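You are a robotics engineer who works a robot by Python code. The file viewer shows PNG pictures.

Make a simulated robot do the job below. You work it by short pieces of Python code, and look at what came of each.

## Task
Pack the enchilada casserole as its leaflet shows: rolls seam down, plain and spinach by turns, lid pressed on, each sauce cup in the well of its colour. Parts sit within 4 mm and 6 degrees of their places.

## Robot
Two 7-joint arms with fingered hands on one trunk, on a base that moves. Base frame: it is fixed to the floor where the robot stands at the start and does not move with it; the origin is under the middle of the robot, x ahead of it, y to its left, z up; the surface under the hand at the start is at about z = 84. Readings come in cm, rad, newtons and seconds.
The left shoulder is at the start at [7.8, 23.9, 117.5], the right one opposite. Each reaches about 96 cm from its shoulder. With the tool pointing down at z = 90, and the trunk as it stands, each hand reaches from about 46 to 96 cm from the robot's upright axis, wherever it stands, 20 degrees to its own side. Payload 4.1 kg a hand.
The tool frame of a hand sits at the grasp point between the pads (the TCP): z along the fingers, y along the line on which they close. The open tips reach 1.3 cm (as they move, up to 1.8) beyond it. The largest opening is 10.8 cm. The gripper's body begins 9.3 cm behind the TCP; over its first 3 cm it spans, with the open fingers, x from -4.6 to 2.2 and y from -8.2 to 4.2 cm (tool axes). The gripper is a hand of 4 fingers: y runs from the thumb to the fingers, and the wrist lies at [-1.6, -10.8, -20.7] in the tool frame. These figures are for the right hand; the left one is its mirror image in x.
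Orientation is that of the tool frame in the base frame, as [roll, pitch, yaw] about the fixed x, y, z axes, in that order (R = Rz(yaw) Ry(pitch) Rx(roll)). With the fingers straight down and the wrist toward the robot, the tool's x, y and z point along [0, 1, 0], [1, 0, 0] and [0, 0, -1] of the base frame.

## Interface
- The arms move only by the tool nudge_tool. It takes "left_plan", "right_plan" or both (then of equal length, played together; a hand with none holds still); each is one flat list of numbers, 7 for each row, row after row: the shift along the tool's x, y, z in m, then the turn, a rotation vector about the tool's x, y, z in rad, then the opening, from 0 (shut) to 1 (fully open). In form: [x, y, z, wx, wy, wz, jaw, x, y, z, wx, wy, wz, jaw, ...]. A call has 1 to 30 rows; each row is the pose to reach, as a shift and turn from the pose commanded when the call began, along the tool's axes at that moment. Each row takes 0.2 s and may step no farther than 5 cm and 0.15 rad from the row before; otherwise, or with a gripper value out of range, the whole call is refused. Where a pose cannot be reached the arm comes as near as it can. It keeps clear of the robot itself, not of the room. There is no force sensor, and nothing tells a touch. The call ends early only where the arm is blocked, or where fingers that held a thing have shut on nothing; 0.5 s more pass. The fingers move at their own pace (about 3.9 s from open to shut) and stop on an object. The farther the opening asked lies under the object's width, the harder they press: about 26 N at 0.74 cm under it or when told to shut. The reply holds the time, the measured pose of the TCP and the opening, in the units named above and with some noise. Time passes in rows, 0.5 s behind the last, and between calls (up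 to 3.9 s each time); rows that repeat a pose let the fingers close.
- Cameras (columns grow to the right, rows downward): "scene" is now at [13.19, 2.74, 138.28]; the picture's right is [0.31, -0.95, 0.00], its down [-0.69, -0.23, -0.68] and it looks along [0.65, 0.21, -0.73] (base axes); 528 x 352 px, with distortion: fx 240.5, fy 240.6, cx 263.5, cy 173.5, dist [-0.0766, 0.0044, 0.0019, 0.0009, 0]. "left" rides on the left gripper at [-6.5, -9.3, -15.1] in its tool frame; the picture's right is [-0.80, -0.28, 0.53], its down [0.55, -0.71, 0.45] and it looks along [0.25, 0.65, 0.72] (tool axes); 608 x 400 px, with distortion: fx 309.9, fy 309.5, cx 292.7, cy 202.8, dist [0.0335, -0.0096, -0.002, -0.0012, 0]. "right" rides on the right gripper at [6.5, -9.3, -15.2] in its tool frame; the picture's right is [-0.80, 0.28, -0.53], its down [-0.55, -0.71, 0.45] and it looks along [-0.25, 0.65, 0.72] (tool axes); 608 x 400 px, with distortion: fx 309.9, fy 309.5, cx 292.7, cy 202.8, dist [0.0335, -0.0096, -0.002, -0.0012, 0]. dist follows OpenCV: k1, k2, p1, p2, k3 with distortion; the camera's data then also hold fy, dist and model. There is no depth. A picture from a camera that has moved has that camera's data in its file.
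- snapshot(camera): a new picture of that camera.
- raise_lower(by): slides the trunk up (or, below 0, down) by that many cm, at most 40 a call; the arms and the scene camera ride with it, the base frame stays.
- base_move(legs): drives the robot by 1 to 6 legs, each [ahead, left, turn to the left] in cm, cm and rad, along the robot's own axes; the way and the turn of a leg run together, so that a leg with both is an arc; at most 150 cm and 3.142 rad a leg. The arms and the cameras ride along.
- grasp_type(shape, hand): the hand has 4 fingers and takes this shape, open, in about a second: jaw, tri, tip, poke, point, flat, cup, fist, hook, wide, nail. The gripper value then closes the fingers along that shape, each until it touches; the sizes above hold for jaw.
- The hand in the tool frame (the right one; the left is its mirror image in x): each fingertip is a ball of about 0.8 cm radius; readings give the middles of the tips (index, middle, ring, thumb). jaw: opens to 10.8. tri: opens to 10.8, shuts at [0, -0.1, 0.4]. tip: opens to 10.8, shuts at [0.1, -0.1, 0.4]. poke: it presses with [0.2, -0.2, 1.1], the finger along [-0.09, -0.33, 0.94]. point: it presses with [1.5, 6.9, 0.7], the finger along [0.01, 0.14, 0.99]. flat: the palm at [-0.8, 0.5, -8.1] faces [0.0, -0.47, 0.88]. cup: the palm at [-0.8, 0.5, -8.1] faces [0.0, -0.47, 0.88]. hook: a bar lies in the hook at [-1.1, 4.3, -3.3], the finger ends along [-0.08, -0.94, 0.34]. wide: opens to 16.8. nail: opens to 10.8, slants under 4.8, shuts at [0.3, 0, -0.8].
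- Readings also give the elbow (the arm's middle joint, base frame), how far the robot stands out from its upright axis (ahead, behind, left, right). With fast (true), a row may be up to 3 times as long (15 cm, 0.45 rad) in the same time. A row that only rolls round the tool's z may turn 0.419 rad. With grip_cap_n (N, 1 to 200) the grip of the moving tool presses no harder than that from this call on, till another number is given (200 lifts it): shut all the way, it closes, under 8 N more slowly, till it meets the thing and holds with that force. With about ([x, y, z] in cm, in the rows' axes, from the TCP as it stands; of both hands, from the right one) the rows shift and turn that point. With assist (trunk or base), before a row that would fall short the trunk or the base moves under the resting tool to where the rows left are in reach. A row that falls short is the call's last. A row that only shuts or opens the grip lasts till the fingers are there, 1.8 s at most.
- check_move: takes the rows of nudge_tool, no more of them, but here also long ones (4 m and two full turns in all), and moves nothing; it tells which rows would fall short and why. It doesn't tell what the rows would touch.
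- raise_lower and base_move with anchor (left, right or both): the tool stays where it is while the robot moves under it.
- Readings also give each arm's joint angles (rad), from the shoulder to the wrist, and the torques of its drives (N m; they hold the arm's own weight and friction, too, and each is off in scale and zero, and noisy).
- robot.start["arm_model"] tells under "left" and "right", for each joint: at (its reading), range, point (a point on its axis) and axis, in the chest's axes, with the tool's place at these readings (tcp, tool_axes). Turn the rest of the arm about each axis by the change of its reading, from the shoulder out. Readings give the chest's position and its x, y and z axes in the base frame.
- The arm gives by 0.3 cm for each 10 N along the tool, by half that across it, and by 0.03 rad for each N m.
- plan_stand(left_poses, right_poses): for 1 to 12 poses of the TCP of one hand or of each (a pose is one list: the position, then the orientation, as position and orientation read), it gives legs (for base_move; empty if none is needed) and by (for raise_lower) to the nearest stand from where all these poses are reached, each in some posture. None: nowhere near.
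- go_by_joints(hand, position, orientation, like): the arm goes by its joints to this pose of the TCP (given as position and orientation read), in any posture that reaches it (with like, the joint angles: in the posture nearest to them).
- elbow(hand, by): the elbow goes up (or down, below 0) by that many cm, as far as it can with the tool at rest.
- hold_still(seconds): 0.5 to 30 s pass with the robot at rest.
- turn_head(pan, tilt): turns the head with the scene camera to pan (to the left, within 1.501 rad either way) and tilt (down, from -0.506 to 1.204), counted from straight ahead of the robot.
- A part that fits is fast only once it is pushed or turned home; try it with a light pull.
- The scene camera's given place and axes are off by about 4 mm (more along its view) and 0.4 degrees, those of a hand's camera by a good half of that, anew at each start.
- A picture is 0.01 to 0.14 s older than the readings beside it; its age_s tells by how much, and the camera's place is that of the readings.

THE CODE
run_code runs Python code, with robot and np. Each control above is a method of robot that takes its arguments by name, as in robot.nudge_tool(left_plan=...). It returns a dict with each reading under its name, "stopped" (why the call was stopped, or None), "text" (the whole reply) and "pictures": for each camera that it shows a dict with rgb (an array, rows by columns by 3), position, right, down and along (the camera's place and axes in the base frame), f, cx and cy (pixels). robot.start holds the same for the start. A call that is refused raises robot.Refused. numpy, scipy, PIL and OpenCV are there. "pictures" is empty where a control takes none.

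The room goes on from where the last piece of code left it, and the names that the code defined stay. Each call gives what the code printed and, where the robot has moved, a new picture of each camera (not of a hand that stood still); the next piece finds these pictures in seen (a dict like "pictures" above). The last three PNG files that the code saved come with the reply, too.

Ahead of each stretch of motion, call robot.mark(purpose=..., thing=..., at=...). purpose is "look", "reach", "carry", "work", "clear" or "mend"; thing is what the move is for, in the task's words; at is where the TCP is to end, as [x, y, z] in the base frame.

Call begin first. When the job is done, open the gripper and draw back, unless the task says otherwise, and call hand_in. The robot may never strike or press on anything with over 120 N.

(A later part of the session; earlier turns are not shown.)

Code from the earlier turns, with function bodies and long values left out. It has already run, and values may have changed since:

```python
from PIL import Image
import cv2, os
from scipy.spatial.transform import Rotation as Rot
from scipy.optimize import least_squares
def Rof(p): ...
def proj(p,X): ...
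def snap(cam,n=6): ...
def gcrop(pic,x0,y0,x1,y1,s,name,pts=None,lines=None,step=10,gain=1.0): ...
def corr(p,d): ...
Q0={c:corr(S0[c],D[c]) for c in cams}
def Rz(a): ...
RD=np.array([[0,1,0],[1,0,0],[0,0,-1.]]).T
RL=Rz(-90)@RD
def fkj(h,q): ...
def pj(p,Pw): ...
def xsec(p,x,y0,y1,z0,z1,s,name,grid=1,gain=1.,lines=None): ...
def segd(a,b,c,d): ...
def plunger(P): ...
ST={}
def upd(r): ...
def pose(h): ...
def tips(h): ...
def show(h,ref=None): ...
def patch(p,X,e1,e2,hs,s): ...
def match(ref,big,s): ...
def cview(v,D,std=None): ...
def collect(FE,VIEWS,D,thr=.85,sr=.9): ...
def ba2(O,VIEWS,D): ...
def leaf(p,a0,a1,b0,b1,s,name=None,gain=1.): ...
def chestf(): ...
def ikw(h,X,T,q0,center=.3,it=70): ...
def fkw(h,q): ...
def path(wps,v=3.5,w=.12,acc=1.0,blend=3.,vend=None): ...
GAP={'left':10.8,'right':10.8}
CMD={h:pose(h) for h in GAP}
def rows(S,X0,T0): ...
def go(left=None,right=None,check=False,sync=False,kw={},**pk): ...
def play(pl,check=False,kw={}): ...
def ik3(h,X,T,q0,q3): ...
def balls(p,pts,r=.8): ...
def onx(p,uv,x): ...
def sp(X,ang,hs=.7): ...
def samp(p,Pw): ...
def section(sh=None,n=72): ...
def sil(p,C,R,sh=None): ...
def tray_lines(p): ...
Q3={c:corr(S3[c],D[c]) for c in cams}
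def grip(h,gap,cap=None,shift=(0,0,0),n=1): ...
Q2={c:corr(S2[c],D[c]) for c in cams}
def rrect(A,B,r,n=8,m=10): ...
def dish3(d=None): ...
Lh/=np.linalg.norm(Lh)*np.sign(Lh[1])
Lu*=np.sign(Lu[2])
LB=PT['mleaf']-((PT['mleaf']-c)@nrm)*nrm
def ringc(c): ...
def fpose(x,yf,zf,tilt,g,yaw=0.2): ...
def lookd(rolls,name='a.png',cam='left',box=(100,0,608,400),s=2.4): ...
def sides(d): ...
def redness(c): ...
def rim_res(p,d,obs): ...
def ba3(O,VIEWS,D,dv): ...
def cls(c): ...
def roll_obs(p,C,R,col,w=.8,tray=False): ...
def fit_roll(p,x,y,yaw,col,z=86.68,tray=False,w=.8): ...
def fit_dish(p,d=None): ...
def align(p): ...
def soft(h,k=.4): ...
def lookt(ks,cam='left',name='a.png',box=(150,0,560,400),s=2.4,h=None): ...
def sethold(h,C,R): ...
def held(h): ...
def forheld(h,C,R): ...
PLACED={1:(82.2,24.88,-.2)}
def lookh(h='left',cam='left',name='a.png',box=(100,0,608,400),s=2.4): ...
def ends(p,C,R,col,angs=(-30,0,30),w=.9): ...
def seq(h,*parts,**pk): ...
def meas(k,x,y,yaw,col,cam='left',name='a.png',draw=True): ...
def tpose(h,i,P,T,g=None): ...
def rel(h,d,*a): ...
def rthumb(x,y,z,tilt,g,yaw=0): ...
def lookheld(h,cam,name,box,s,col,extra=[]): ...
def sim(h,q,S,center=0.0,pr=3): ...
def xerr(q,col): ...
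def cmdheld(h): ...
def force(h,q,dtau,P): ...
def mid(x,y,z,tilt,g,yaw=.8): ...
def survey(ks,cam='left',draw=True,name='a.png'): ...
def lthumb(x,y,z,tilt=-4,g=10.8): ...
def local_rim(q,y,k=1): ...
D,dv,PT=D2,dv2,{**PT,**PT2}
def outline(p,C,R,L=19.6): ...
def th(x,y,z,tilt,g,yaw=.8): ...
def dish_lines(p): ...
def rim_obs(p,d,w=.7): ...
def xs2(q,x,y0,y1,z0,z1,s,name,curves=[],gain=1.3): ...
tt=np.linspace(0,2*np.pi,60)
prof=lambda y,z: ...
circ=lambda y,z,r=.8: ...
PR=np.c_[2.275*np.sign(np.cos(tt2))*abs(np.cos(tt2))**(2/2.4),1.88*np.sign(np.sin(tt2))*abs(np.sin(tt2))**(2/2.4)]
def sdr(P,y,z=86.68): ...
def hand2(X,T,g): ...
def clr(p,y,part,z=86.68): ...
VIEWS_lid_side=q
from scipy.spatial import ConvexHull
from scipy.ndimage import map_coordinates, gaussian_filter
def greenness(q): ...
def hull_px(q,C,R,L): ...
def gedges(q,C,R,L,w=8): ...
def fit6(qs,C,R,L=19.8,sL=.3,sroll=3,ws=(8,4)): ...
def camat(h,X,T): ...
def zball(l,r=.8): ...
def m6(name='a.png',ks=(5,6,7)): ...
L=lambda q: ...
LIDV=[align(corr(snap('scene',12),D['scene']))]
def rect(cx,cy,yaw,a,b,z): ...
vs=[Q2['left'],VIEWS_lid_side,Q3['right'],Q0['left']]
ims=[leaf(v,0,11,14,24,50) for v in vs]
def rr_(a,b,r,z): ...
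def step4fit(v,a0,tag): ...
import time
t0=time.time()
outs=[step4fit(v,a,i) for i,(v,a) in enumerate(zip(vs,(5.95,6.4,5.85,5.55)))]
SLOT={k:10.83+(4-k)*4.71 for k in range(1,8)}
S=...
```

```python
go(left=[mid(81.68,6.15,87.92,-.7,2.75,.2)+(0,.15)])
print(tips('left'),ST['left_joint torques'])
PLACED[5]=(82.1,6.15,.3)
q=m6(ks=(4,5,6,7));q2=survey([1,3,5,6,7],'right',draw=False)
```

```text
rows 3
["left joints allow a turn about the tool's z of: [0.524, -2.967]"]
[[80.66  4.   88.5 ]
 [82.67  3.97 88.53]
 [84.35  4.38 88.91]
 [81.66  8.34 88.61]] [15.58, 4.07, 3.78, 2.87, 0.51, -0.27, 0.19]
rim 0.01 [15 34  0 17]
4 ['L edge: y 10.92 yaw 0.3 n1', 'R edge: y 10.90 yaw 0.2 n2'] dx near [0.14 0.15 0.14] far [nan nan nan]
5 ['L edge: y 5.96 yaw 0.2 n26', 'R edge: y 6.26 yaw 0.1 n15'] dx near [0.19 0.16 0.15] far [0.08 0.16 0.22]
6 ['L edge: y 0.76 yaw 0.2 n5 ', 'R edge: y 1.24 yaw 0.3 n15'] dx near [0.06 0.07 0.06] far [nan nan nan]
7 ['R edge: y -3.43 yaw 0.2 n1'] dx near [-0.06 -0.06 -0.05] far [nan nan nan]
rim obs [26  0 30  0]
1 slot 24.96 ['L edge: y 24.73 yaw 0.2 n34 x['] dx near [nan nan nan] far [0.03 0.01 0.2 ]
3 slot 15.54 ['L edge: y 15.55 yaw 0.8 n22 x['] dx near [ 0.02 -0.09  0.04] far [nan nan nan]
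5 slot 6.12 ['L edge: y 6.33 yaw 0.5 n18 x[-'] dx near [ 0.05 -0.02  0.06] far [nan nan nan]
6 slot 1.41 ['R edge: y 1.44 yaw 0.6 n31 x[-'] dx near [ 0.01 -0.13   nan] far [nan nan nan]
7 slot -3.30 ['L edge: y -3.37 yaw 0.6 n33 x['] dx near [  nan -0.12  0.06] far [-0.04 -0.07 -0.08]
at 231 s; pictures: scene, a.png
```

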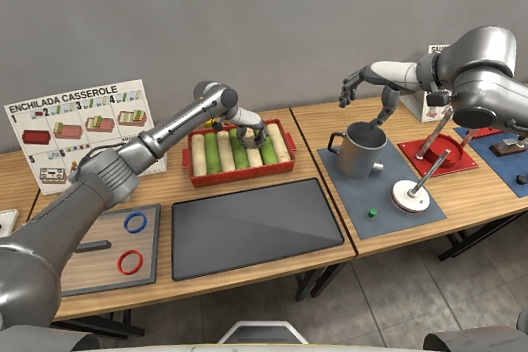

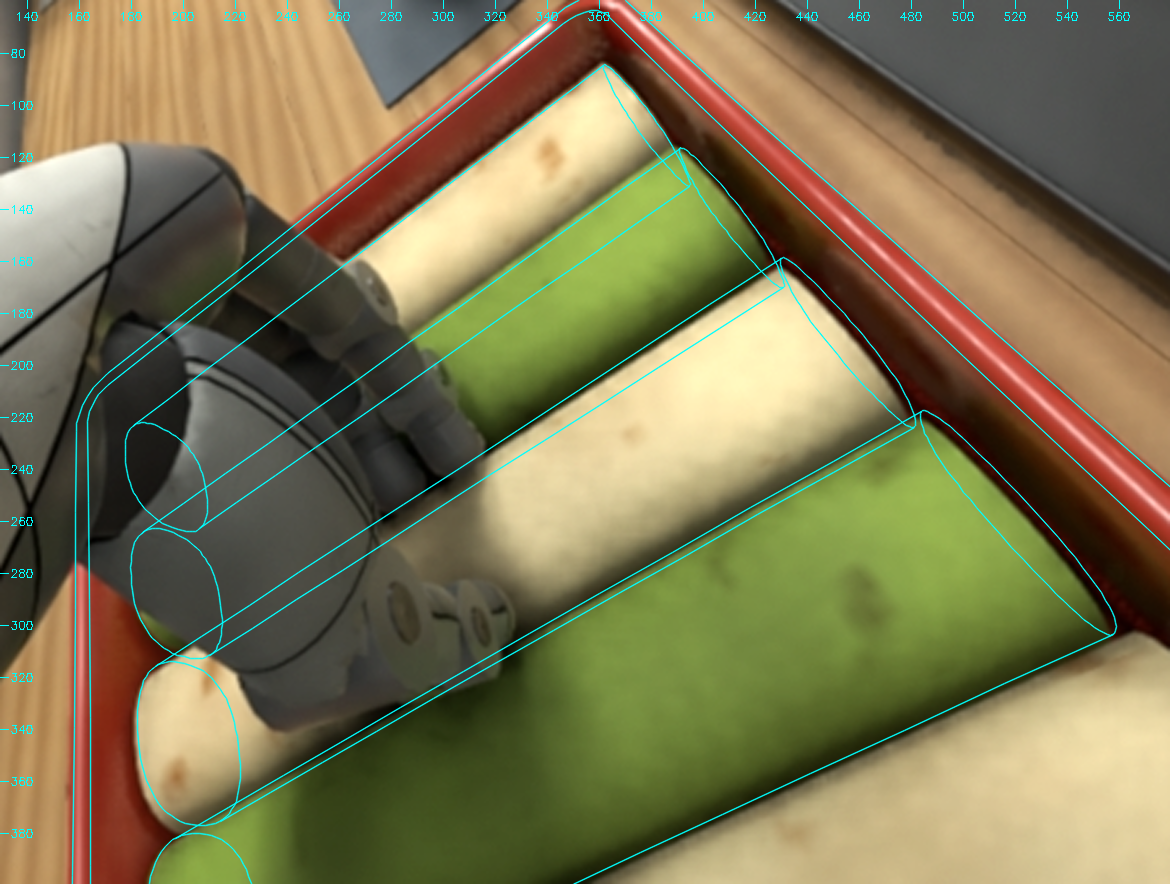

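```python
go(left=[mid(81.55,6.03,88.08,-.7,2.75,.2)+(0,.13)])
print(tips('left'),ST['left_joint torques'])
q=m6(ks=(4,5,6,7));q2=survey([5,6,7],'right',draw=False)
```

```text
rows 2
["left joints allow a turn about the tool's z of: [0.698, -2.967]"]
[[80.54  4.1  88.61]
 [82.46  4.02 88.57]
 [84.13  4.32 88.96]
 [81.56  8.31 88.65]] [17.96, 3.13, 5.02, 4.08, 0.53, -0.06, 0.32]
rim 0.01 [14 34  0 19]
4 ['L edge: y 10.97 yaw 0.3 n1', 'R edge: y 10.94 yaw 0.3 n2'] dx near [0.14 0.15 0.14] far [nan nan nan]
5 ['L edge: y 6.02 yaw 0.3 n23', 'R edge: y 6.24 yaw 0.4 n14'] dx near [0.04 0.02 0.01] far [-0.09  0.01  0.08]
6 ['R edge: y 1.27 yaw 0.3 n15'] dx near [0.07 0.07 0.07] far [ nan  nan 0.06]
7 ['R edge: y -3.42 yaw 0.1 n1'] dx near [-0.06 -0.06 -0.06] far [nan nan nan]
rim obs [25  0 30  0]
5 slot 6.12 ['L edge: y 6.34 yaw 0.9 n18 x[-'] dx near [ 0.08 -0.04  0.09] far [nan nan nan]
6 slot 1.41 ['R edge: y 1.51 yaw 0.6 n33 x[-'] dx near [nan nan nan] far [nan nan nan]
7 slot -3.30 ['L edge: y -3.30 yaw 0.6 n32 x['] dx near [  nan -0.04  0.1 ] far [-0.03 -0.06 -0.08]
at 231 s; pictures: scene, a.png
```

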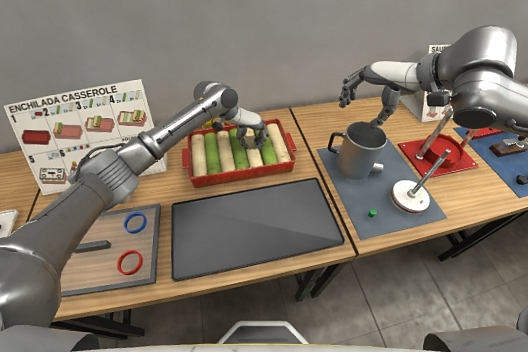

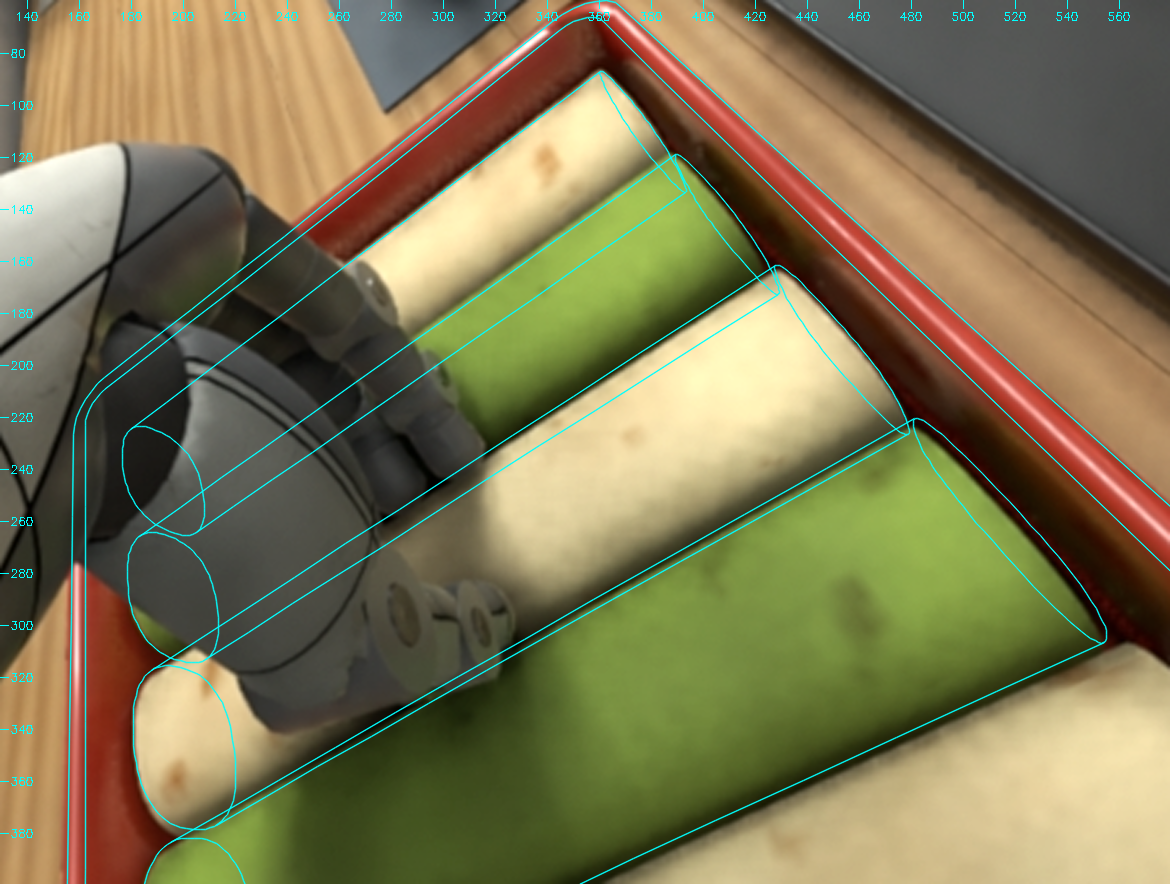

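```python
PLACED[5]=(82.1,6.24,.3)
robot.mark(purpose='work',thing='first and second rolls, even out the row',at=[81.7,20.4,88.6])
go(left=[mid(81.7,6.1,88.9,-.7,2.75,.2)+(.3,.5),mid(81.7,6.4,91,-.7,2.75,.2)+(1.2,1.5),mid(81.65,20.1,91,-.7,2.75,.2)+(1.2,3),mid(81.65,20.2,88.7,-.7,2.75,.2)+(.1,.6),mid(81.65,20.3,88.05,-.7,2.75,.2)+(0,.3)])
print(tips('left'),ST['left_joint torques'])
q=m6(ks=(1,2,3,4,5));q2=survey([1,2,3,5,6,7],'right',name='b.png');q3=survey([1,2,3,4,5,6,7],'scene',draw=False)
```

```text
rows 18
["left joints allow a turn about the tool's z of: [1.222, -3.84]"]
[[80.58 17.95 88.65]
 [82.37 18.13 88.86]
 [84.13 17.9  89.08]
 [81.57 22.39 88.73]] [14.99, 9.65, 5.21, 0.6, -1.06, -0.37, -0.04]
rim 0.03 [ 9 33  0 21]
1 ['R edge: y 24.73 yaw 0.3 n2'] dx near [0.13 0.13 0.13] far [nan nan nan]
2 ['L edge: y 19.75 yaw 0.3 n2', 'R edge: y 20.15 yaw 0.2 n1'] dx near [-0.06 -0.08 -0.09] far [  nan -0.14 -0.1 ]
3 ['R edge: y 15.54 yaw 0.1 n1'] dx near [-0.13 -0.11 -0.13] far [  nan   nan -0.12]
4 ['R edge: y 10.99 yaw -0.1 n'] dx near [0.15 0.14 0.13] far [nan nan nan]
5 ['R edge: y 6.28 yaw 0.4 n22'] dx near [-0.01 -0.01 -0.03] far [nan nan nan]
rim obs [40  0 18  0]
1 slot 24.96 ['L edge: y 24.75 yaw -0.1 n24 x'] dx near [ 0.07 -0.04  0.11] far [nan nan nan]
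2 slot 20.25 [] dx near [nan nan nan] far [nan nan nan]
3 slot 15.54 ['L edge: y 15.59 yaw 0.4 n20 x['] dx near [ 0.06 -0.06  0.1 ] far [-0.18 -0.21 -0.08]
5 slot 6.12 ['L edge: y 6.31 yaw 0.7 n28 x[-'] dx near [ 0.06 -0.05  0.09] far [-0.09 -0.09   nan]
6 slot 1.41 ['R edge: y 1.51 yaw 0.6 n33 x[-'] dx near [ nan -0.1  nan] far [nan nan nan]
7 slot -3.30 ['L edge: y -3.29 yaw 0.6 n35 x['] dx near [  nan -0.06  0.1 ] far [-0.11 -0.13 -0.08]
rim obs [39  0 14 12]
1 slot 24.96 ['R edge: y 24.71 yaw -0.0 n9 x['] dx near [nan nan nan] far [nan nan nan]
2 slot 20.25 ['L edge: y 20.15 yaw 0.2 n8 x[-'] dx near [nan nan nan] far [nan nan nan]
3 slot 15.54 ['R edge: y 15.52 yaw 0.8 n10 x['] dx near [nan nan nan] far [ nan -0.3  nan]
4 slot 10.83 ['L edge: y 10.99 yaw 0.7 n7 x[-', 'R edge: y 10.82 yaw 0.8 n8 x[-'] dx near [nan nan nan] far [nan nan nan]
5 slot 6.12 ['L edge: y 6.26 yaw 0.1 n7 x[-5'] dx near [nan nan nan] far [nan nan nan]
6 slot 1.41 [] dx near [nan nan nan] far [nan nan nan]
7 slot -3.30 ['R edge: y -3.27 yaw 0.8 n32 x['] dx near [nan nan nan] far [-0.34   nan   nan]
at 235 s; pictures: scene, left, a.png, b.png
```

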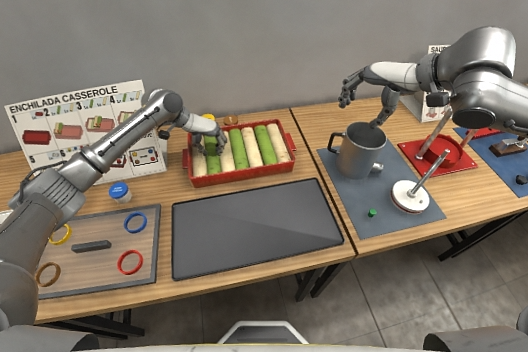

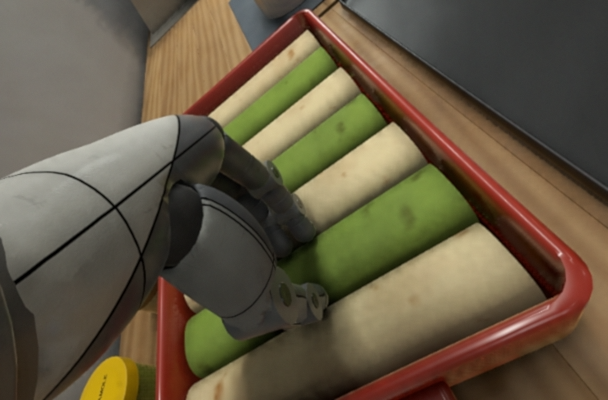

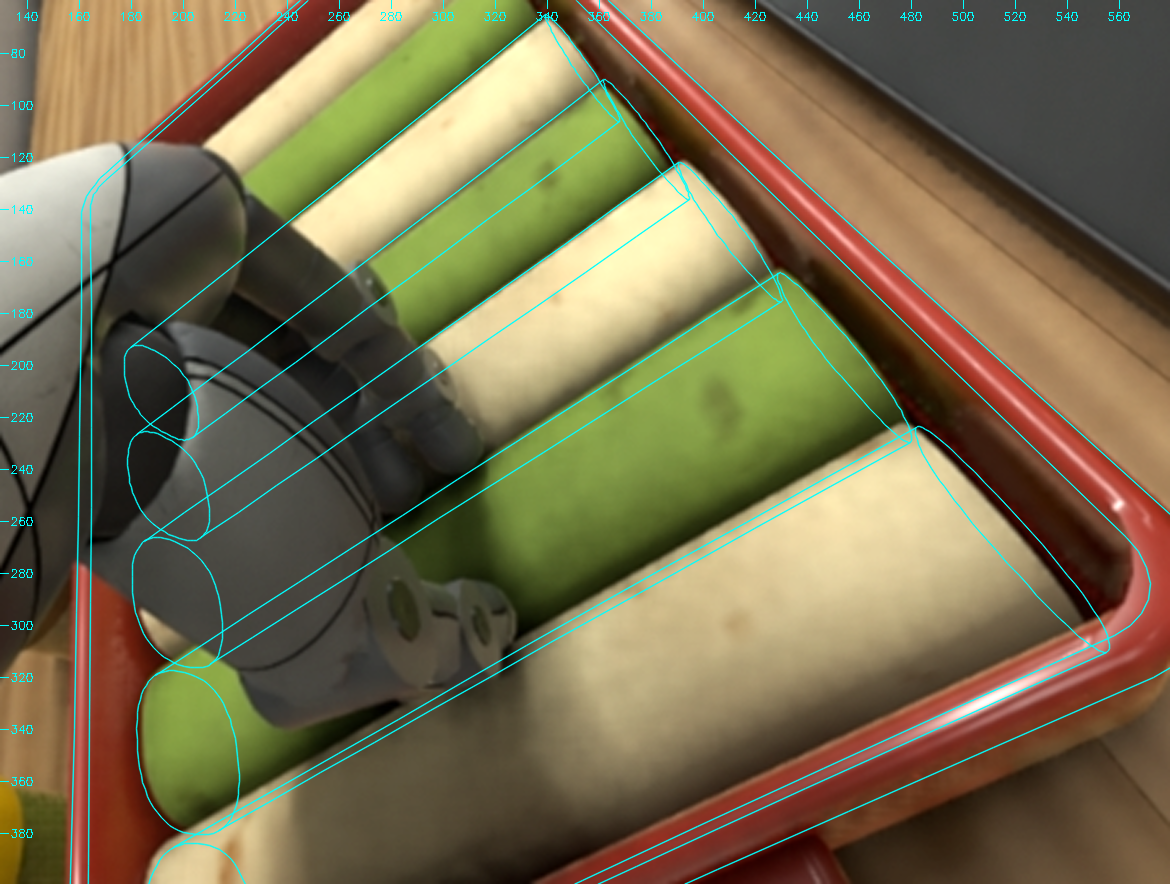

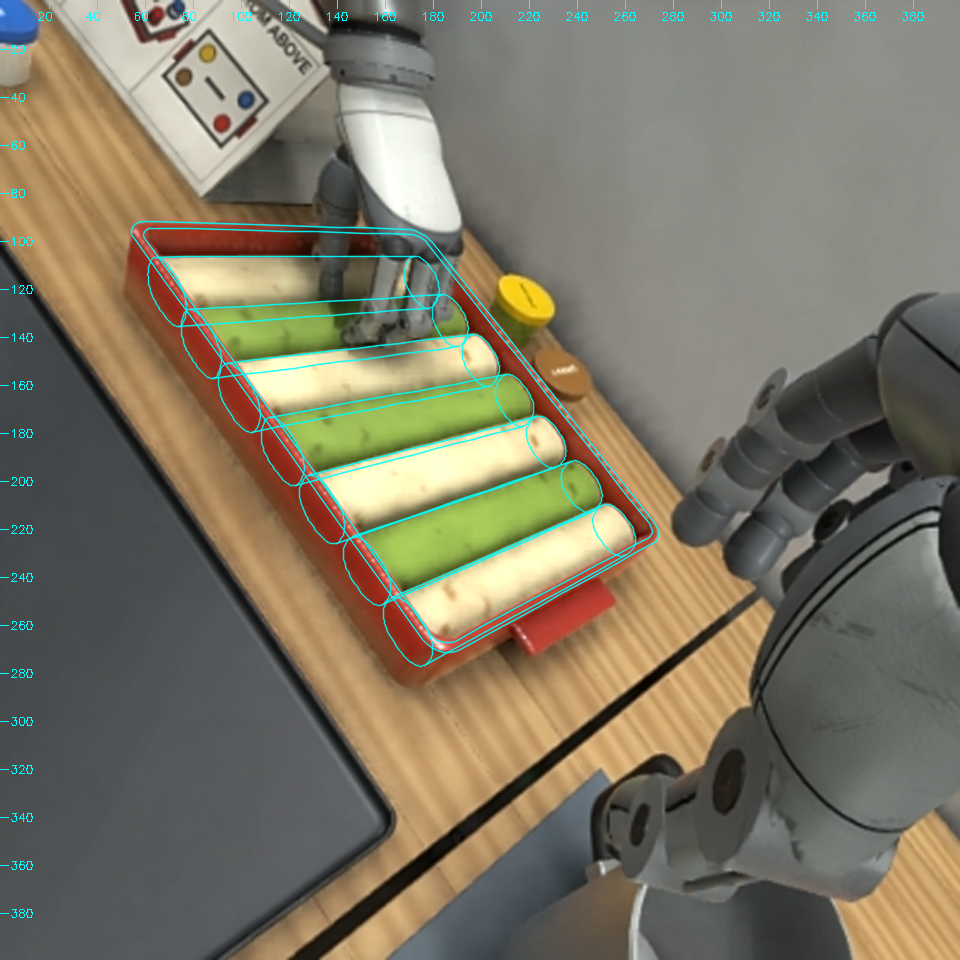

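```python
go(left=[mid(81.65,20.62,88.2,-.7,2.75,.2)+(0,.13)])
print(tips('left'),ST['left_joint torques'])
PLACED[1]=(82.12,24.88,.25);PLACED[2]=(81.93,20.28,.25)
q=m6(ks=(1,2,3,4));q2=survey([1,3],'right',draw=False);q3=survey([1,2,3],'scene',draw=False)
```

```text
rows 3
["left joints allow a turn about the tool's z of: [1.222, -3.84]"]
[[80.51 18.11 88.63]
 [82.39 17.93 88.49]
 [84.1  18.08 88.93]
 [81.48 22.28 88.67]] [17.86, 10.91, 6.72, 1.56, -0.97, -0.48, 0.09]
rim nan [ 9 37  0 22]
1 ['L edge: y 24.49 yaw 0.4 n1', 'R edge: y 24.92 yaw 0.2 n2'] dx near [0.14 0.14 0.12] far [0.02  nan  nan]
2 ['L edge: y 19.93 yaw 0.2 n2', 'R edge: y 20.31 yaw 0.3 n1'] dx near [-0.06 -0.08 -0.08] far [  nan -0.14 -0.09]
3 ['R edge: y 15.62 yaw 0.2 n1'] dx near [-0.1  -0.11 -0.12] far [nan nan nan]
4 ['R edge: y 11.06 yaw 0.1 n1'] dx near [0.15 0.14 0.12] far [nan nan nan]
rim obs [42  0 19  0]
1 slot 24.96 ['L edge: y 24.94 yaw 0.1 n22 x['] dx near [ 0.02 -0.04  0.08] far [nan nan nan]
3 slot 15.54 ['L edge: y 15.58 yaw 0.4 n20 x['] dx near [ 0.01 -0.09  0.05] far [-0.21 -0.23   nan]
rim obs [38  0  4 13]
1 slot 24.96 ['R edge: y 24.88 yaw 1.4 n6 x[-'] dx near [nan nan nan] far [nan nan nan]
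2 slot 20.25 ['L edge: y 20.23 yaw 0.5 n5 x[-'] dx near [nan nan nan] far [nan nan nan]
3 slot 15.54 ['R edge: y 15.52 yaw 0.9 n6 x[-'] dx near [nan nan nan] far [nan nan nan]
at 237 s; pictures: scene, left, a.png
```

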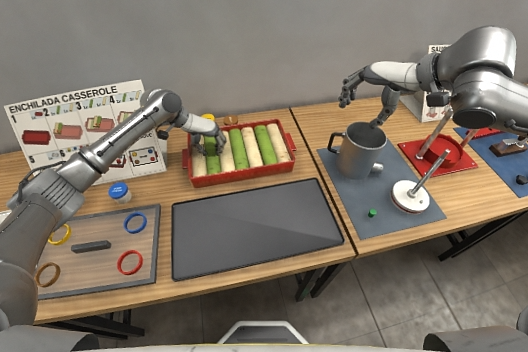

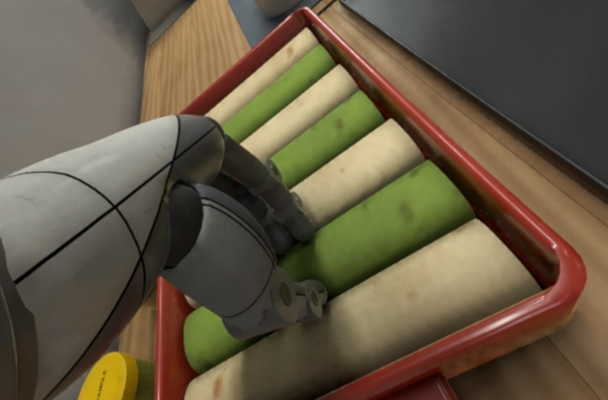

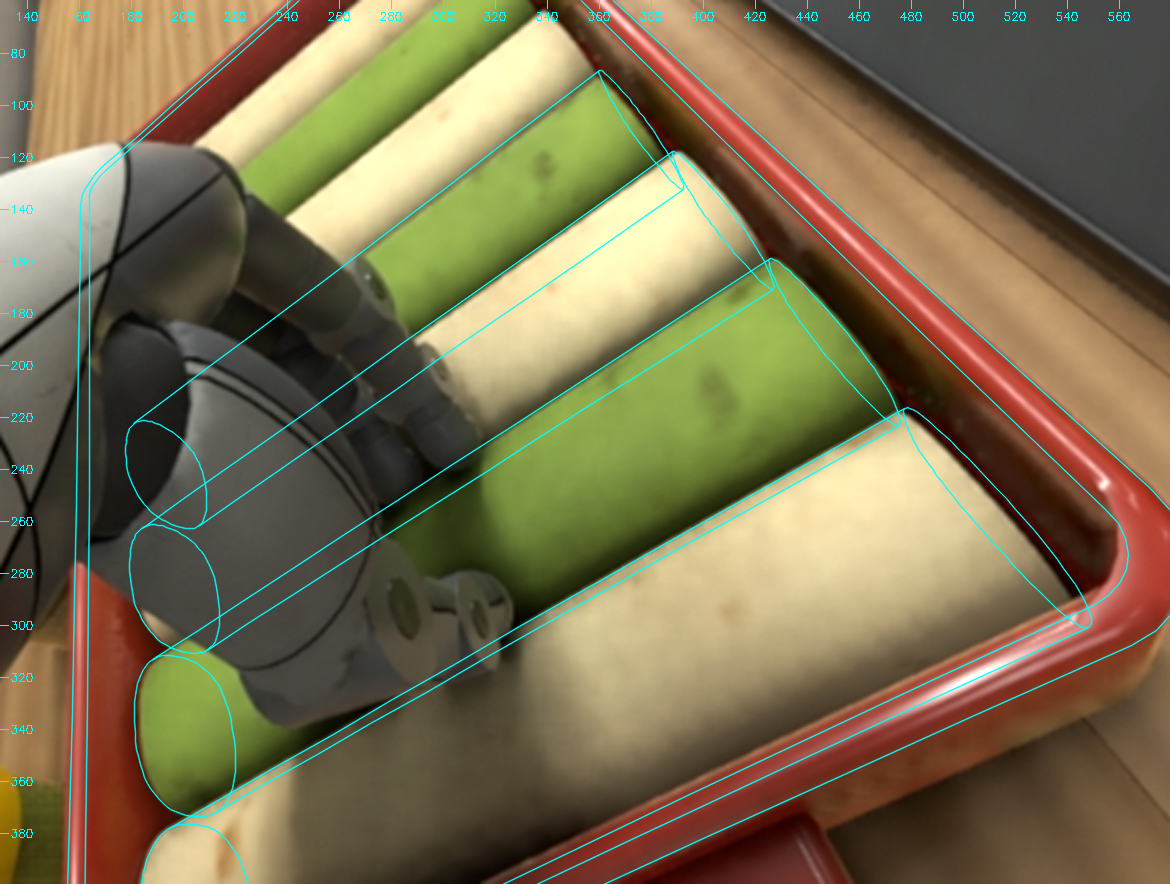

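```python
PLACED[1]=(82.13,24.91,.25);PLACED[2]=(81.94,20.28,.25)
robot.mark(purpose='reach',thing='lid handle',at=[55.35,55.2,87.2])
TLid=Rz(-1.0)@RD
W=[mid(81.65,20.3,89.0,-.7,2.75,.2)+(.3,.5),mid(81,21,94,-.7,3.0,5)+(2.5,2.5),(np.array([68,41,95.]),Rz(55)@RL,3.6,6),(np.array([57,54.2,91.3]),Rz(85)@RL,3.6,1.5),(np.array([55.35,55.2,90.0]),TLid,3.6)]
S=path([(*CMD['left'],GAP['left'])]+W);print(sim('left',ST['left_joint angles'],S,0,2))
```

```text
[81.35 20.46 88.97] e 0.0 mg 0.81 [ 0.8   0.68 -0.7   1.46  1.44 -1.2  -0.74] elbow [ 54.58  51.56 109.89] pl 76
   [81.33 20.33 89.53] e 0.0 mg 0.81 [ 0.8   0.69 -0.69  1.47  1.44 -1.2  -0.72] elbow [ 54.66  51.63 110.08] pl 76
   [81.12 20.54 91.1 ] e 0.0 mg 0.80 [ 0.8   0.71 -0.68  1.52  1.43 -1.21 -0.66] elbow [ 54.61  52.4  110.53] pl 76
   [79.87 22.3  94.33] e 0.0 mg 0.81 [ 0.76  0.79 -0.65  1.68  1.38 -1.2  -0.47] elbow [ 53.46  55.53 111.23] pl 76
   [77.09 26.67 94.54] e 0.0 mg 0.63 [ 0.63  0.9  -0.6   1.88  1.26 -1.14 -0.22] elbow [ 49.63  60.63 110.7 ] pl 79
   [73.69 32.04 94.71] e 0.0 mg 0.44 [ 0.45  1.01 -0.53  2.07  1.09 -1.11  0.06] elbow [ 44.42  65.73 110.69] pl 82
   [70.26 37.41 94.86] e 0.0 mg 0.29 [ 0.24  1.1  -0.42  2.22  0.93 -1.1   0.32] elbow [ 38.8   69.71 111.21] pl 83
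   [66.35 42.88 94.35] e 0.0 mg 0.18 [ 0.    1.15 -0.29  2.33  0.76 -1.09  0.54] elbow [ 32.32  72.66 111.82] pl 84
   [62.11 48.07 93.02] e 0.0 mg 0.11 [-0.26  1.14 -0.15  2.4   0.61 -1.09  0.69] elbow [ 25.2   74.12 111.94] pl 84
   [58.55 52.33 91.82] e 0.0 mg 0.08 [-0.46  1.08 -0.03  2.44  0.49 -1.09  0.78] elbow [ 19.09  74.11 111.7 ] pl 84
   [56.71 54.32 91.03] e 0.0 mg 0.07 [-0.54  1.03  0.01  2.44  0.43 -1.09  0.81] elbow [ 16.02  73.58 111.28] pl 84
   [55.35 55.2  90.  ] e 0.0 mg 0.07 [-0.58  0.99  0.01  2.44  0.38 -1.09  0.83] elbow [ 13.99  72.78 110.47] pl 84
(array([-0.58,  0.99,  0.01,  2.44,  0.38, -1.09,  0.83]), np.float64(75.5), np.float64(105.5))
at 237 s; pictures: none, as the robot has not moved
```

```python
play({'left':S});show('left')
q2=survey([1,2,3,4,5,6,7],'right',name='b.png');q3=survey([1,2,3,4,5,6,7],'scene',name='c.png')
print(fit_dish(corr(snap('right',4),D['right'])),fit_dish(corr(snap('scene',4),D['scene'])))
LID=dict(c=np.array([55.35,55.5,85.8]),R=Rz(-1.3),a=11.45,b=17.4,t=1.2,hw=.65,hl=4.9,hh=2.2,wx=5.85,wy=11.2,ri=2.65,ro=3.0,rh=1.2)
def lid3(L,c=None,R=None):
    c=L['c'] if c is None else c;R=L['R'] if R is None else R
    den=lambda P:np.concatenate([np.linspace(a,b,12) for a,b in zip(P[:-1],P[1:])])
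    o=[den(rect(0,0,0,L['a'],L['b'],0)),den(rect(0,0,0,L['a'],L['b'],-L['t'])),den(rect(0,0,0,L['hw'],L['hl'],0)),den(rect(0,0,0,L['hw'],L['hl'],L['hh']))]
    for sx in(1,-1):
        for sy in(1,-1):
            for r in(L['ri'],L['ro']): o.append(np.c_[sx*L['wx']+r*np.cos(tt),sy*L['wy']+r*np.sin(tt),0*tt+L['rh']])
    return [c+P@R.T for P in o]
def plines(q,Ls):
    out=[]
    for P in Ls:
        d=P-q['position'];ok=d@q['along']/np.linalg.norm(d,axis=1)>.55
        for seg in np.split(np.arange(len(P)),np.where(np.diff(ok.astype(int)))[0]+1):
            if ok[seg[0]] and len(seg)>1: out.append(proj(q,P[seg]))
    return out
q=corr(snap('left',8),D['left']);LIDV.append(q)
gcrop(q,0,0,608,400,2,'a.png',lines=plines(q,lid3(LID))+balls(q,tips('left')),step=20,gain=1.4)
```

```text
rows 23
["left joints allow a turn about the tool's z of: [0.873, -1.047]"]
left t 242.2 X [55.25 55.23 90.12] rot [ 0.01 -0.34 88.87] gap 3.61 
  q [-0.572, 0.963, 0.014, 2.442, 0.37, -1.11, 0.808] elbow [14.05, 72.74, 109.62] 
  tau [-0.43, 11.78, 7.53, 5.77, -1.23, 0.63, 0.14] chest [10.64, 17.87, 127.83] 
  tips [[-0.83, 2.47, 0.35], [0.96, 2.5, 0.4], [2.69, 2.62, 0.1], [0.13, -2.58, 0.35]]
rim obs [49  0 35  0]
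1 slot 24.96 ['L edge: y 24.77 yaw 0.1 n30 x['] dx near [-0.02 -0.07   nan] far [0.03 0.02  nan]
2 slot 20.25 ['L edge: y 20.38 yaw 0.1 n10 x['] dx near [0.01  nan  nan] far [nan nan nan]
3 slot 15.54 ['L edge: y 15.51 yaw 0.6 n30 x['] dx near [-0.02 -0.14  0.01] far [-0.16 -0.25 -0.15]
4 slot 10.83 ['L edge: y 11.08 yaw 0.9 n9 x[-', 'R edge: y 11.41 yaw 0.3 n14 x['] dx near [ 0.   -0.04   nan] far [nan nan nan]
5 slot 6.12 ['L edge: y 6.23 yaw 0.7 n29 x[-'] dx near [ 0.   -0.14  0.04] far [-0.07 -0.1  -0.02]
6 slot 1.41 ['R edge: y 1.39 yaw 0.6 n33 x[-'] dx near [  nan -0.17   nan] far [nan nan nan]
7 slot -3.30 ['L edge: y -3.38 yaw 0.6 n32 x['] dx near [  nan -0.12 -0.02] far [-0.1  -0.11 -0.11]
rim obs [51  0  7 13]
1 slot 24.96 ['L edge: y 24.82 yaw 1.0 n7 x[-', 'R edge: y 24.84 yaw 0.6 n9 x[-'] dx near [nan nan nan] far [nan nan nan]
2 slot 20.25 ['L edge: y 20.26 yaw 0.7 n7 x[-'] dx near [nan nan nan] far [nan nan nan]
3 slot 15.54 ['R edge: y 15.47 yaw 0.5 n8 x[-'] dx near [nan nan nan] far [nan nan nan]
4 slot 10.83 ['L edge: y 10.94 yaw 0.5 n9 x[-', 'R edge: y 10.80 yaw 0.8 n7 x[-'] dx near [nan nan nan] far [nan nan nan]
5 slot 6.12 ['L edge: y 6.22 yaw 1.0 n8 x[-7', 'R edge: y 6.02 yaw 0.8 n8 x[-5'] dx near [nan nan nan] far [nan nan nan]
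6 slot 1.41 ['L edge: y 1.39 yaw 0.9 n5 x[1,'] dx near [nan nan nan] far [nan nan nan]
7 slot -3.30 ['R edge: y -3.30 yaw 0.8 n30 x['] dx near [nan nan nan] far [-0.46   nan -0.3 ]
(array([81.88, 10.7 ,  0.3 ]), array([49,  0, 36,  0])) (array([82.15, 10.82,  0.59]), array([51,  0,  3, 15]))
at 242 s; pictures: scene, left, b.png, c.png, a.png
```

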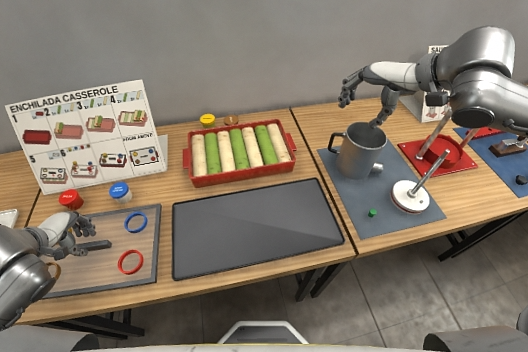

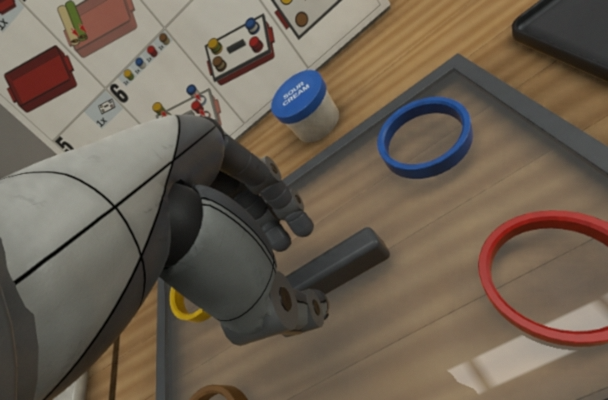

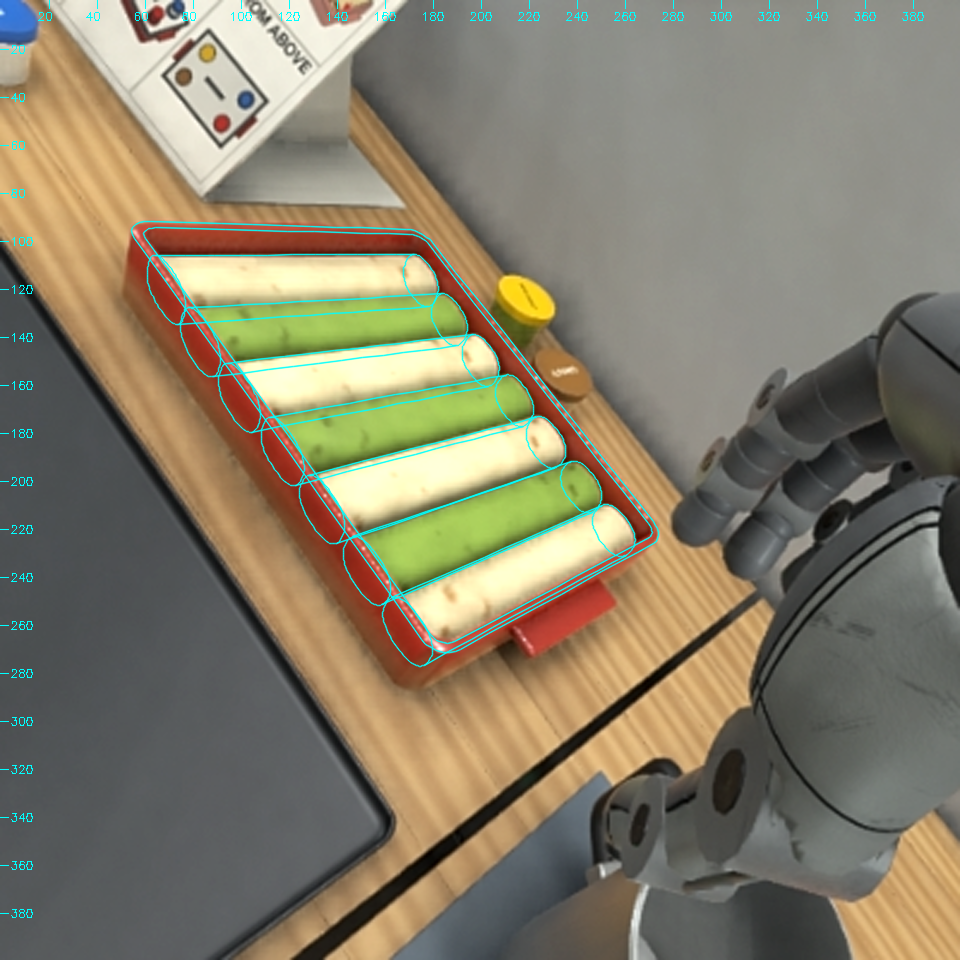

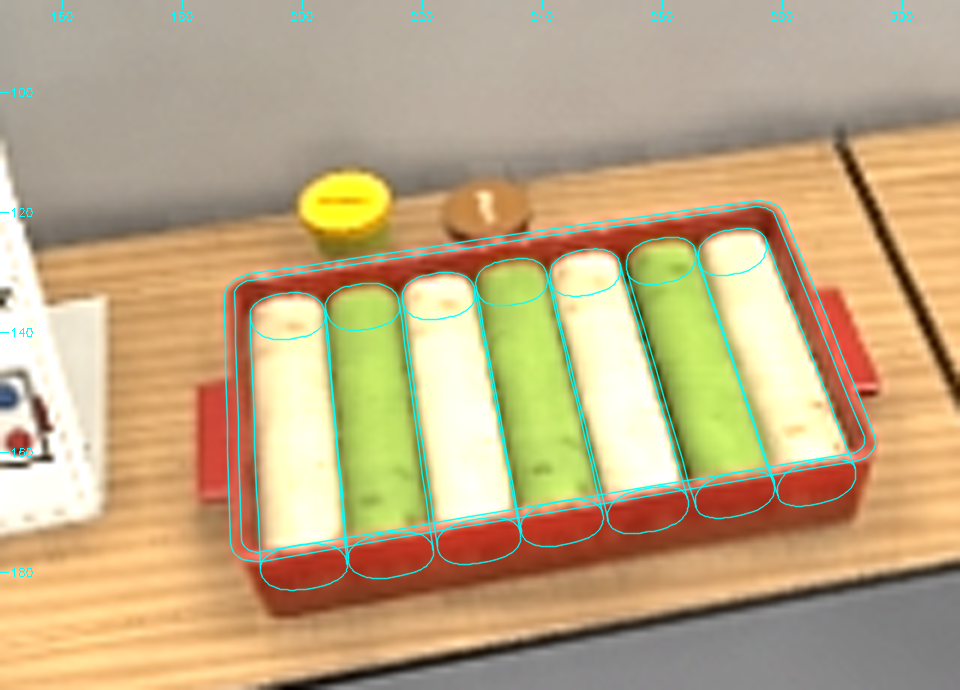

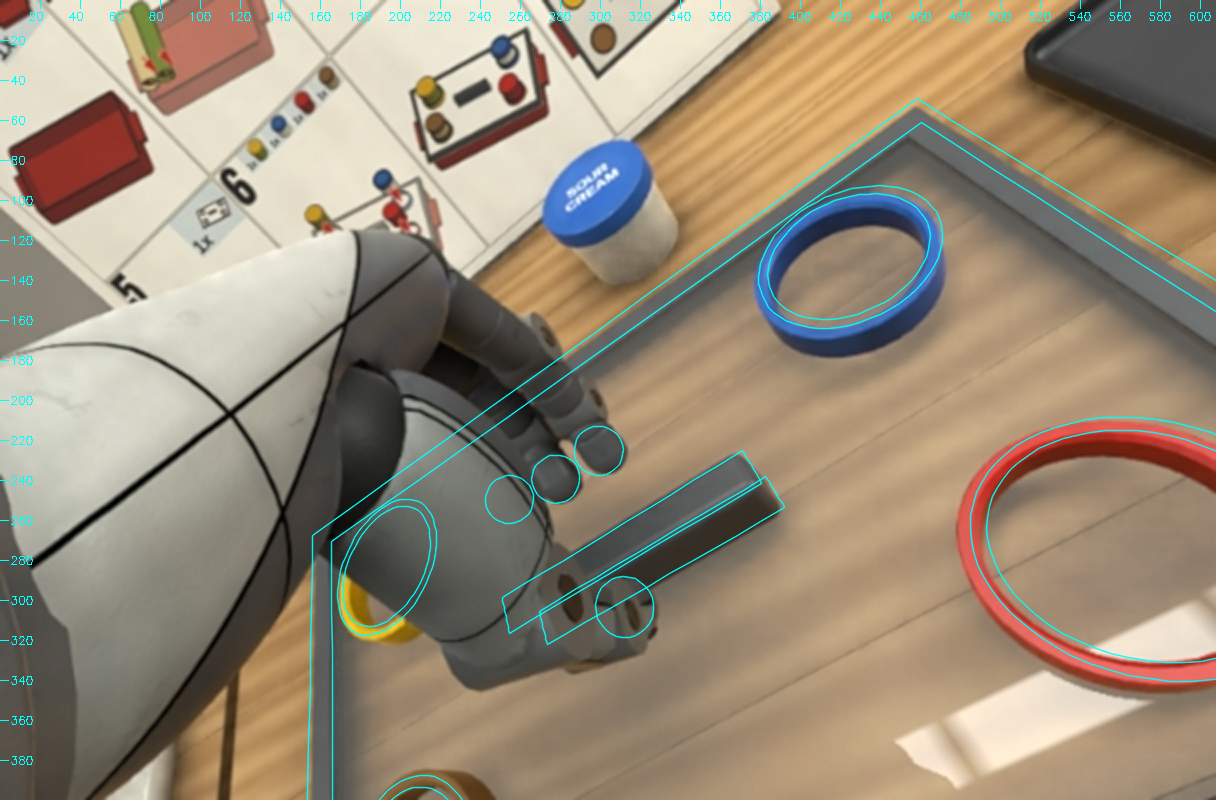

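```python
HMASK={'left':np.array([[0,172],[176,108],[228,116],[232,135],[285,160],[320,215],[322,245],[300,262],[335,290],[345,330],[320,352],[230,360],[170,310],[50,400],[0,400]],np.float32)}
HMASK['right']=np.array([[608,185],[410,115],[365,120],[310,160],[272,215],[285,262],[305,280],[245,320],[250,365],[360,380],[430,320],[510,400],[608,400]],np.float32)
t40=np.linspace(0,2*np.pi,48,endpoint=False)
def cyl(x,y,r,z): return np.c_[x+r*np.cos(t40),y+r*np.sin(t40),0*t40+z]
def lidparts(L):
    W=lambda P:L['c']+np.array(P)@L['R'].T
    bx=lambda a,b,z0,z1:W([[sx*a,sy*b,z] for sx in(1,-1) for sy in(1,-1) for z in(z0,z1)])
    o=[[bx(L['a'],L['b'],0,-L['t'])],[bx(L['hw'],L['hl'],L['g'],L['hh'])]]
    for sx in(1,-1):
        for sy in(1,-1):
            x,y=sx*L['wx'],sy*L['wy'];o.append([W(np.r_[cyl(x,y,L['ro'],L['g']),cyl(x,y,L['ro'],L['rh'])])]);o.append([W(cyl(x,y,L['ri'],L['g'])),W(cyl(x,y,L['ri'],L['rh']))])
    return o
def cone(q,P):
    d=P-q['position'];d=d/np.linalg.norm(d,axis=1)[:,None];a=np.array([0,0,-1.]) if d[:,2].max()<-.08 else d.mean(0)/np.linalg.norm(d.mean(0))
    e1=np.cross(a,[.3,.9,.1]);e1/=np.linalg.norm(e1);e2=np.cross(a,e1);V=d[ConvexHull(np.c_[d@e1,d@e2]/(d@a)[:,None]).vertices]
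    N=np.cross(np.roll(V,-1,0),V);return V,N/np.linalg.norm(N,axis=1)[:,None]
def sedges(q,part,w,mask=None,step=3):
    cs=[cone(q,P) for P in part];Nall=np.concatenate([c[1] for c in cs]);Ds=[];Ns=[]
    for V,N in cs:
        V2=np.roll(V,-1,0);l=np.linalg.norm(V2-V,axis=1)*q['f'];s=np.r_[0,np.cumsum(l)]
        for t in np.arange(1,s[-1],step):
            i=np.searchsorted(s,t)-1;d=V[i]+(V2[i]-V[i])*(t-s[i])/l[i];d/=np.linalg.norm(d)
            if d@q['along']>.6 and (Nall@d).max()<1e-4: Ds.append(d);Ns.append(N[i])
    if not Ds: return np.zeros((0,3))
    Ds=np.array(Ds);Ns=np.array(Ns);us=np.arange(-w-1.5,w+1.51,.25);U=Ds[:,None]+us[None,:,None]*Ns[:,None]/q['f']
    c,ok=samp(q,q['position']+30*U);c=gaussian_filter(np.sqrt(c+20),(0,1.5,0));g=np.linalg.norm(c[:,2:]-c[:,:-2],axis=2);uv=proj(q,q['position']+30*Ds);out=[]
    for i in range(len(Ds)):
        if not ok[i].all() or (mask is not None and cv2.pointPolygonTest(mask,(float(uv[i,0]),float(uv[i,1])),True)>-4): continue
        j=g[i].argmax()
        if j<5 or j>len(us)-8 or g[i,j]<.25: continue
        ww=np.maximum(g[i,j-5:j+6]-.6*g[i,j],0);out.append(Ds[i]+Ns[i]*(us[j-4:j+7]*ww).sum()/ww.sum()/q['f'])
    return np.array(out).reshape(-1,3)
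def sfit(views,L0,partsf,sig,ws=(6,3,2),csig=(.08,.002),verbose=True):
    keys=[k for k in sig if k not in('c','R')];nv=len(views);S_=np.r_[sig['c'],np.radians(sig['R']),[sig[k] for k in keys],np.tile([csig[0]]*3+[csig[1]]*3,nv)];n0=6+len(keys)
    def mk(z):
        x=z*S_;L=dict(L0);L['c']=L0['c']+x[:3];L['R']=Rot.from_rotvec(x[3:6]).as_matrix()@L0['R']
        for i,k in enumerate(keys): L[k]=L0[k]+x[6+i]
        return L,[corr(v[0],x[n0+6*i:n0+6*i+6]) for i,v in enumerate(views)]
    z=np.zeros(len(S_))
    for w in ws:
        L,qs=mk(z);E=[[sedges(q,p,w if q['f']>300 else min(w,2),v[1],3 if q['f']>300 else 2)@Rof(q).T for p in partsf(L)] for q,v in zip(qs,views)]
        def res(z):
            L,qs=mk(z);Ps=partsf(L);r=[]
            for q,Eq in zip(qs,E):
                for p,e in zip(Ps,Eq):
                    if len(e): r.append(((e@Rof(q))@np.concatenate([cone(q,P)[1] for P in p]).T).max(1)*q['f']/(.25*w))
            r=np.concatenate(r);return np.r_[.6*np.sign(r)*np.sqrt(np.log1p(r*r)),z]
        z=least_squares(res,z,max_nfev=12).x
    L,qs=mk(z)
    if verbose: print('c',L['c'],'rot',Rot.from_matrix(L['R']).as_rotvec(degrees=True),{k:round(float(L[k]),2) for k in keys},'n',[sum(map(len,e)) for e in E],'med %.2f'%np.median(np.abs(res(z)[:-len(z)])))
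    return L,qs,E
LID.update(g=-.1,rh=1.1,t=1.2,c=np.array([55.3,55.55,85.7]),a=11.3,b=17.35,ro=3.1,hw=.7)
views=[(LIDV[1],HMASK['left']),(LIDV[0],None),(VIEWS_lid_side,HMASK['right']),(Q2['left'],HMASK['left']),(Q3['right'],HMASK['right'])]
t0=time.time()
L1,qs,E=sfit(views,LID,lidparts,dict(c=[.3]*3,R=[.01,.01,1],a=.3,b=.3,t=.4,hw=.2,hl=.3,hh=.3,wx=.3,wy=.3,ri=.2,ro=.2,rh=.3,g=.2));print(time.time()-t0)
for q_,v in zip(qs,views): print(q_['position']-v[0]['position'])
gcrop(qs[0],130,30,608,400,2.6,'a.png',lines=plines(qs[0],lid3(L1)),step=20,gain=1.4)
gcrop(qs[1],10,190,175,310,7,'b.png',lines=plines(qs[1],lid3(L1)),step=10,gain=1.4)
gcrop(qs[2],240,0,440,110,6,'c.png',lines=plines(qs[2],lid3(L1)),step=10,gain=1.5)
```

```text
c [55.5  55.71 85.35] rot [ 0.   -0.   -1.28] {'a': 11.61, 'b': 17.63, 't': 1.4, 'hw': 0.68, 'hl': 4.93, 'hh': 2.61, 'wx': 5.79, 'wy': 11.22, 'ri': 2.62, 'ro': 3.09, 'rh': 0.65, 'g': 0.06} n [407, 332, 161, 107, 122] med 0.18
15.408235788345337
[0.02 0.03 0.08]
[ 0.01 -0.01 -0.01]
[ 0.07 -0.    0.  ]
[-0.08 -0.03 -0.02]
[-0.03 -0.   -0.03]
at 242 s; pictures: a.png, b.png, c.png
```

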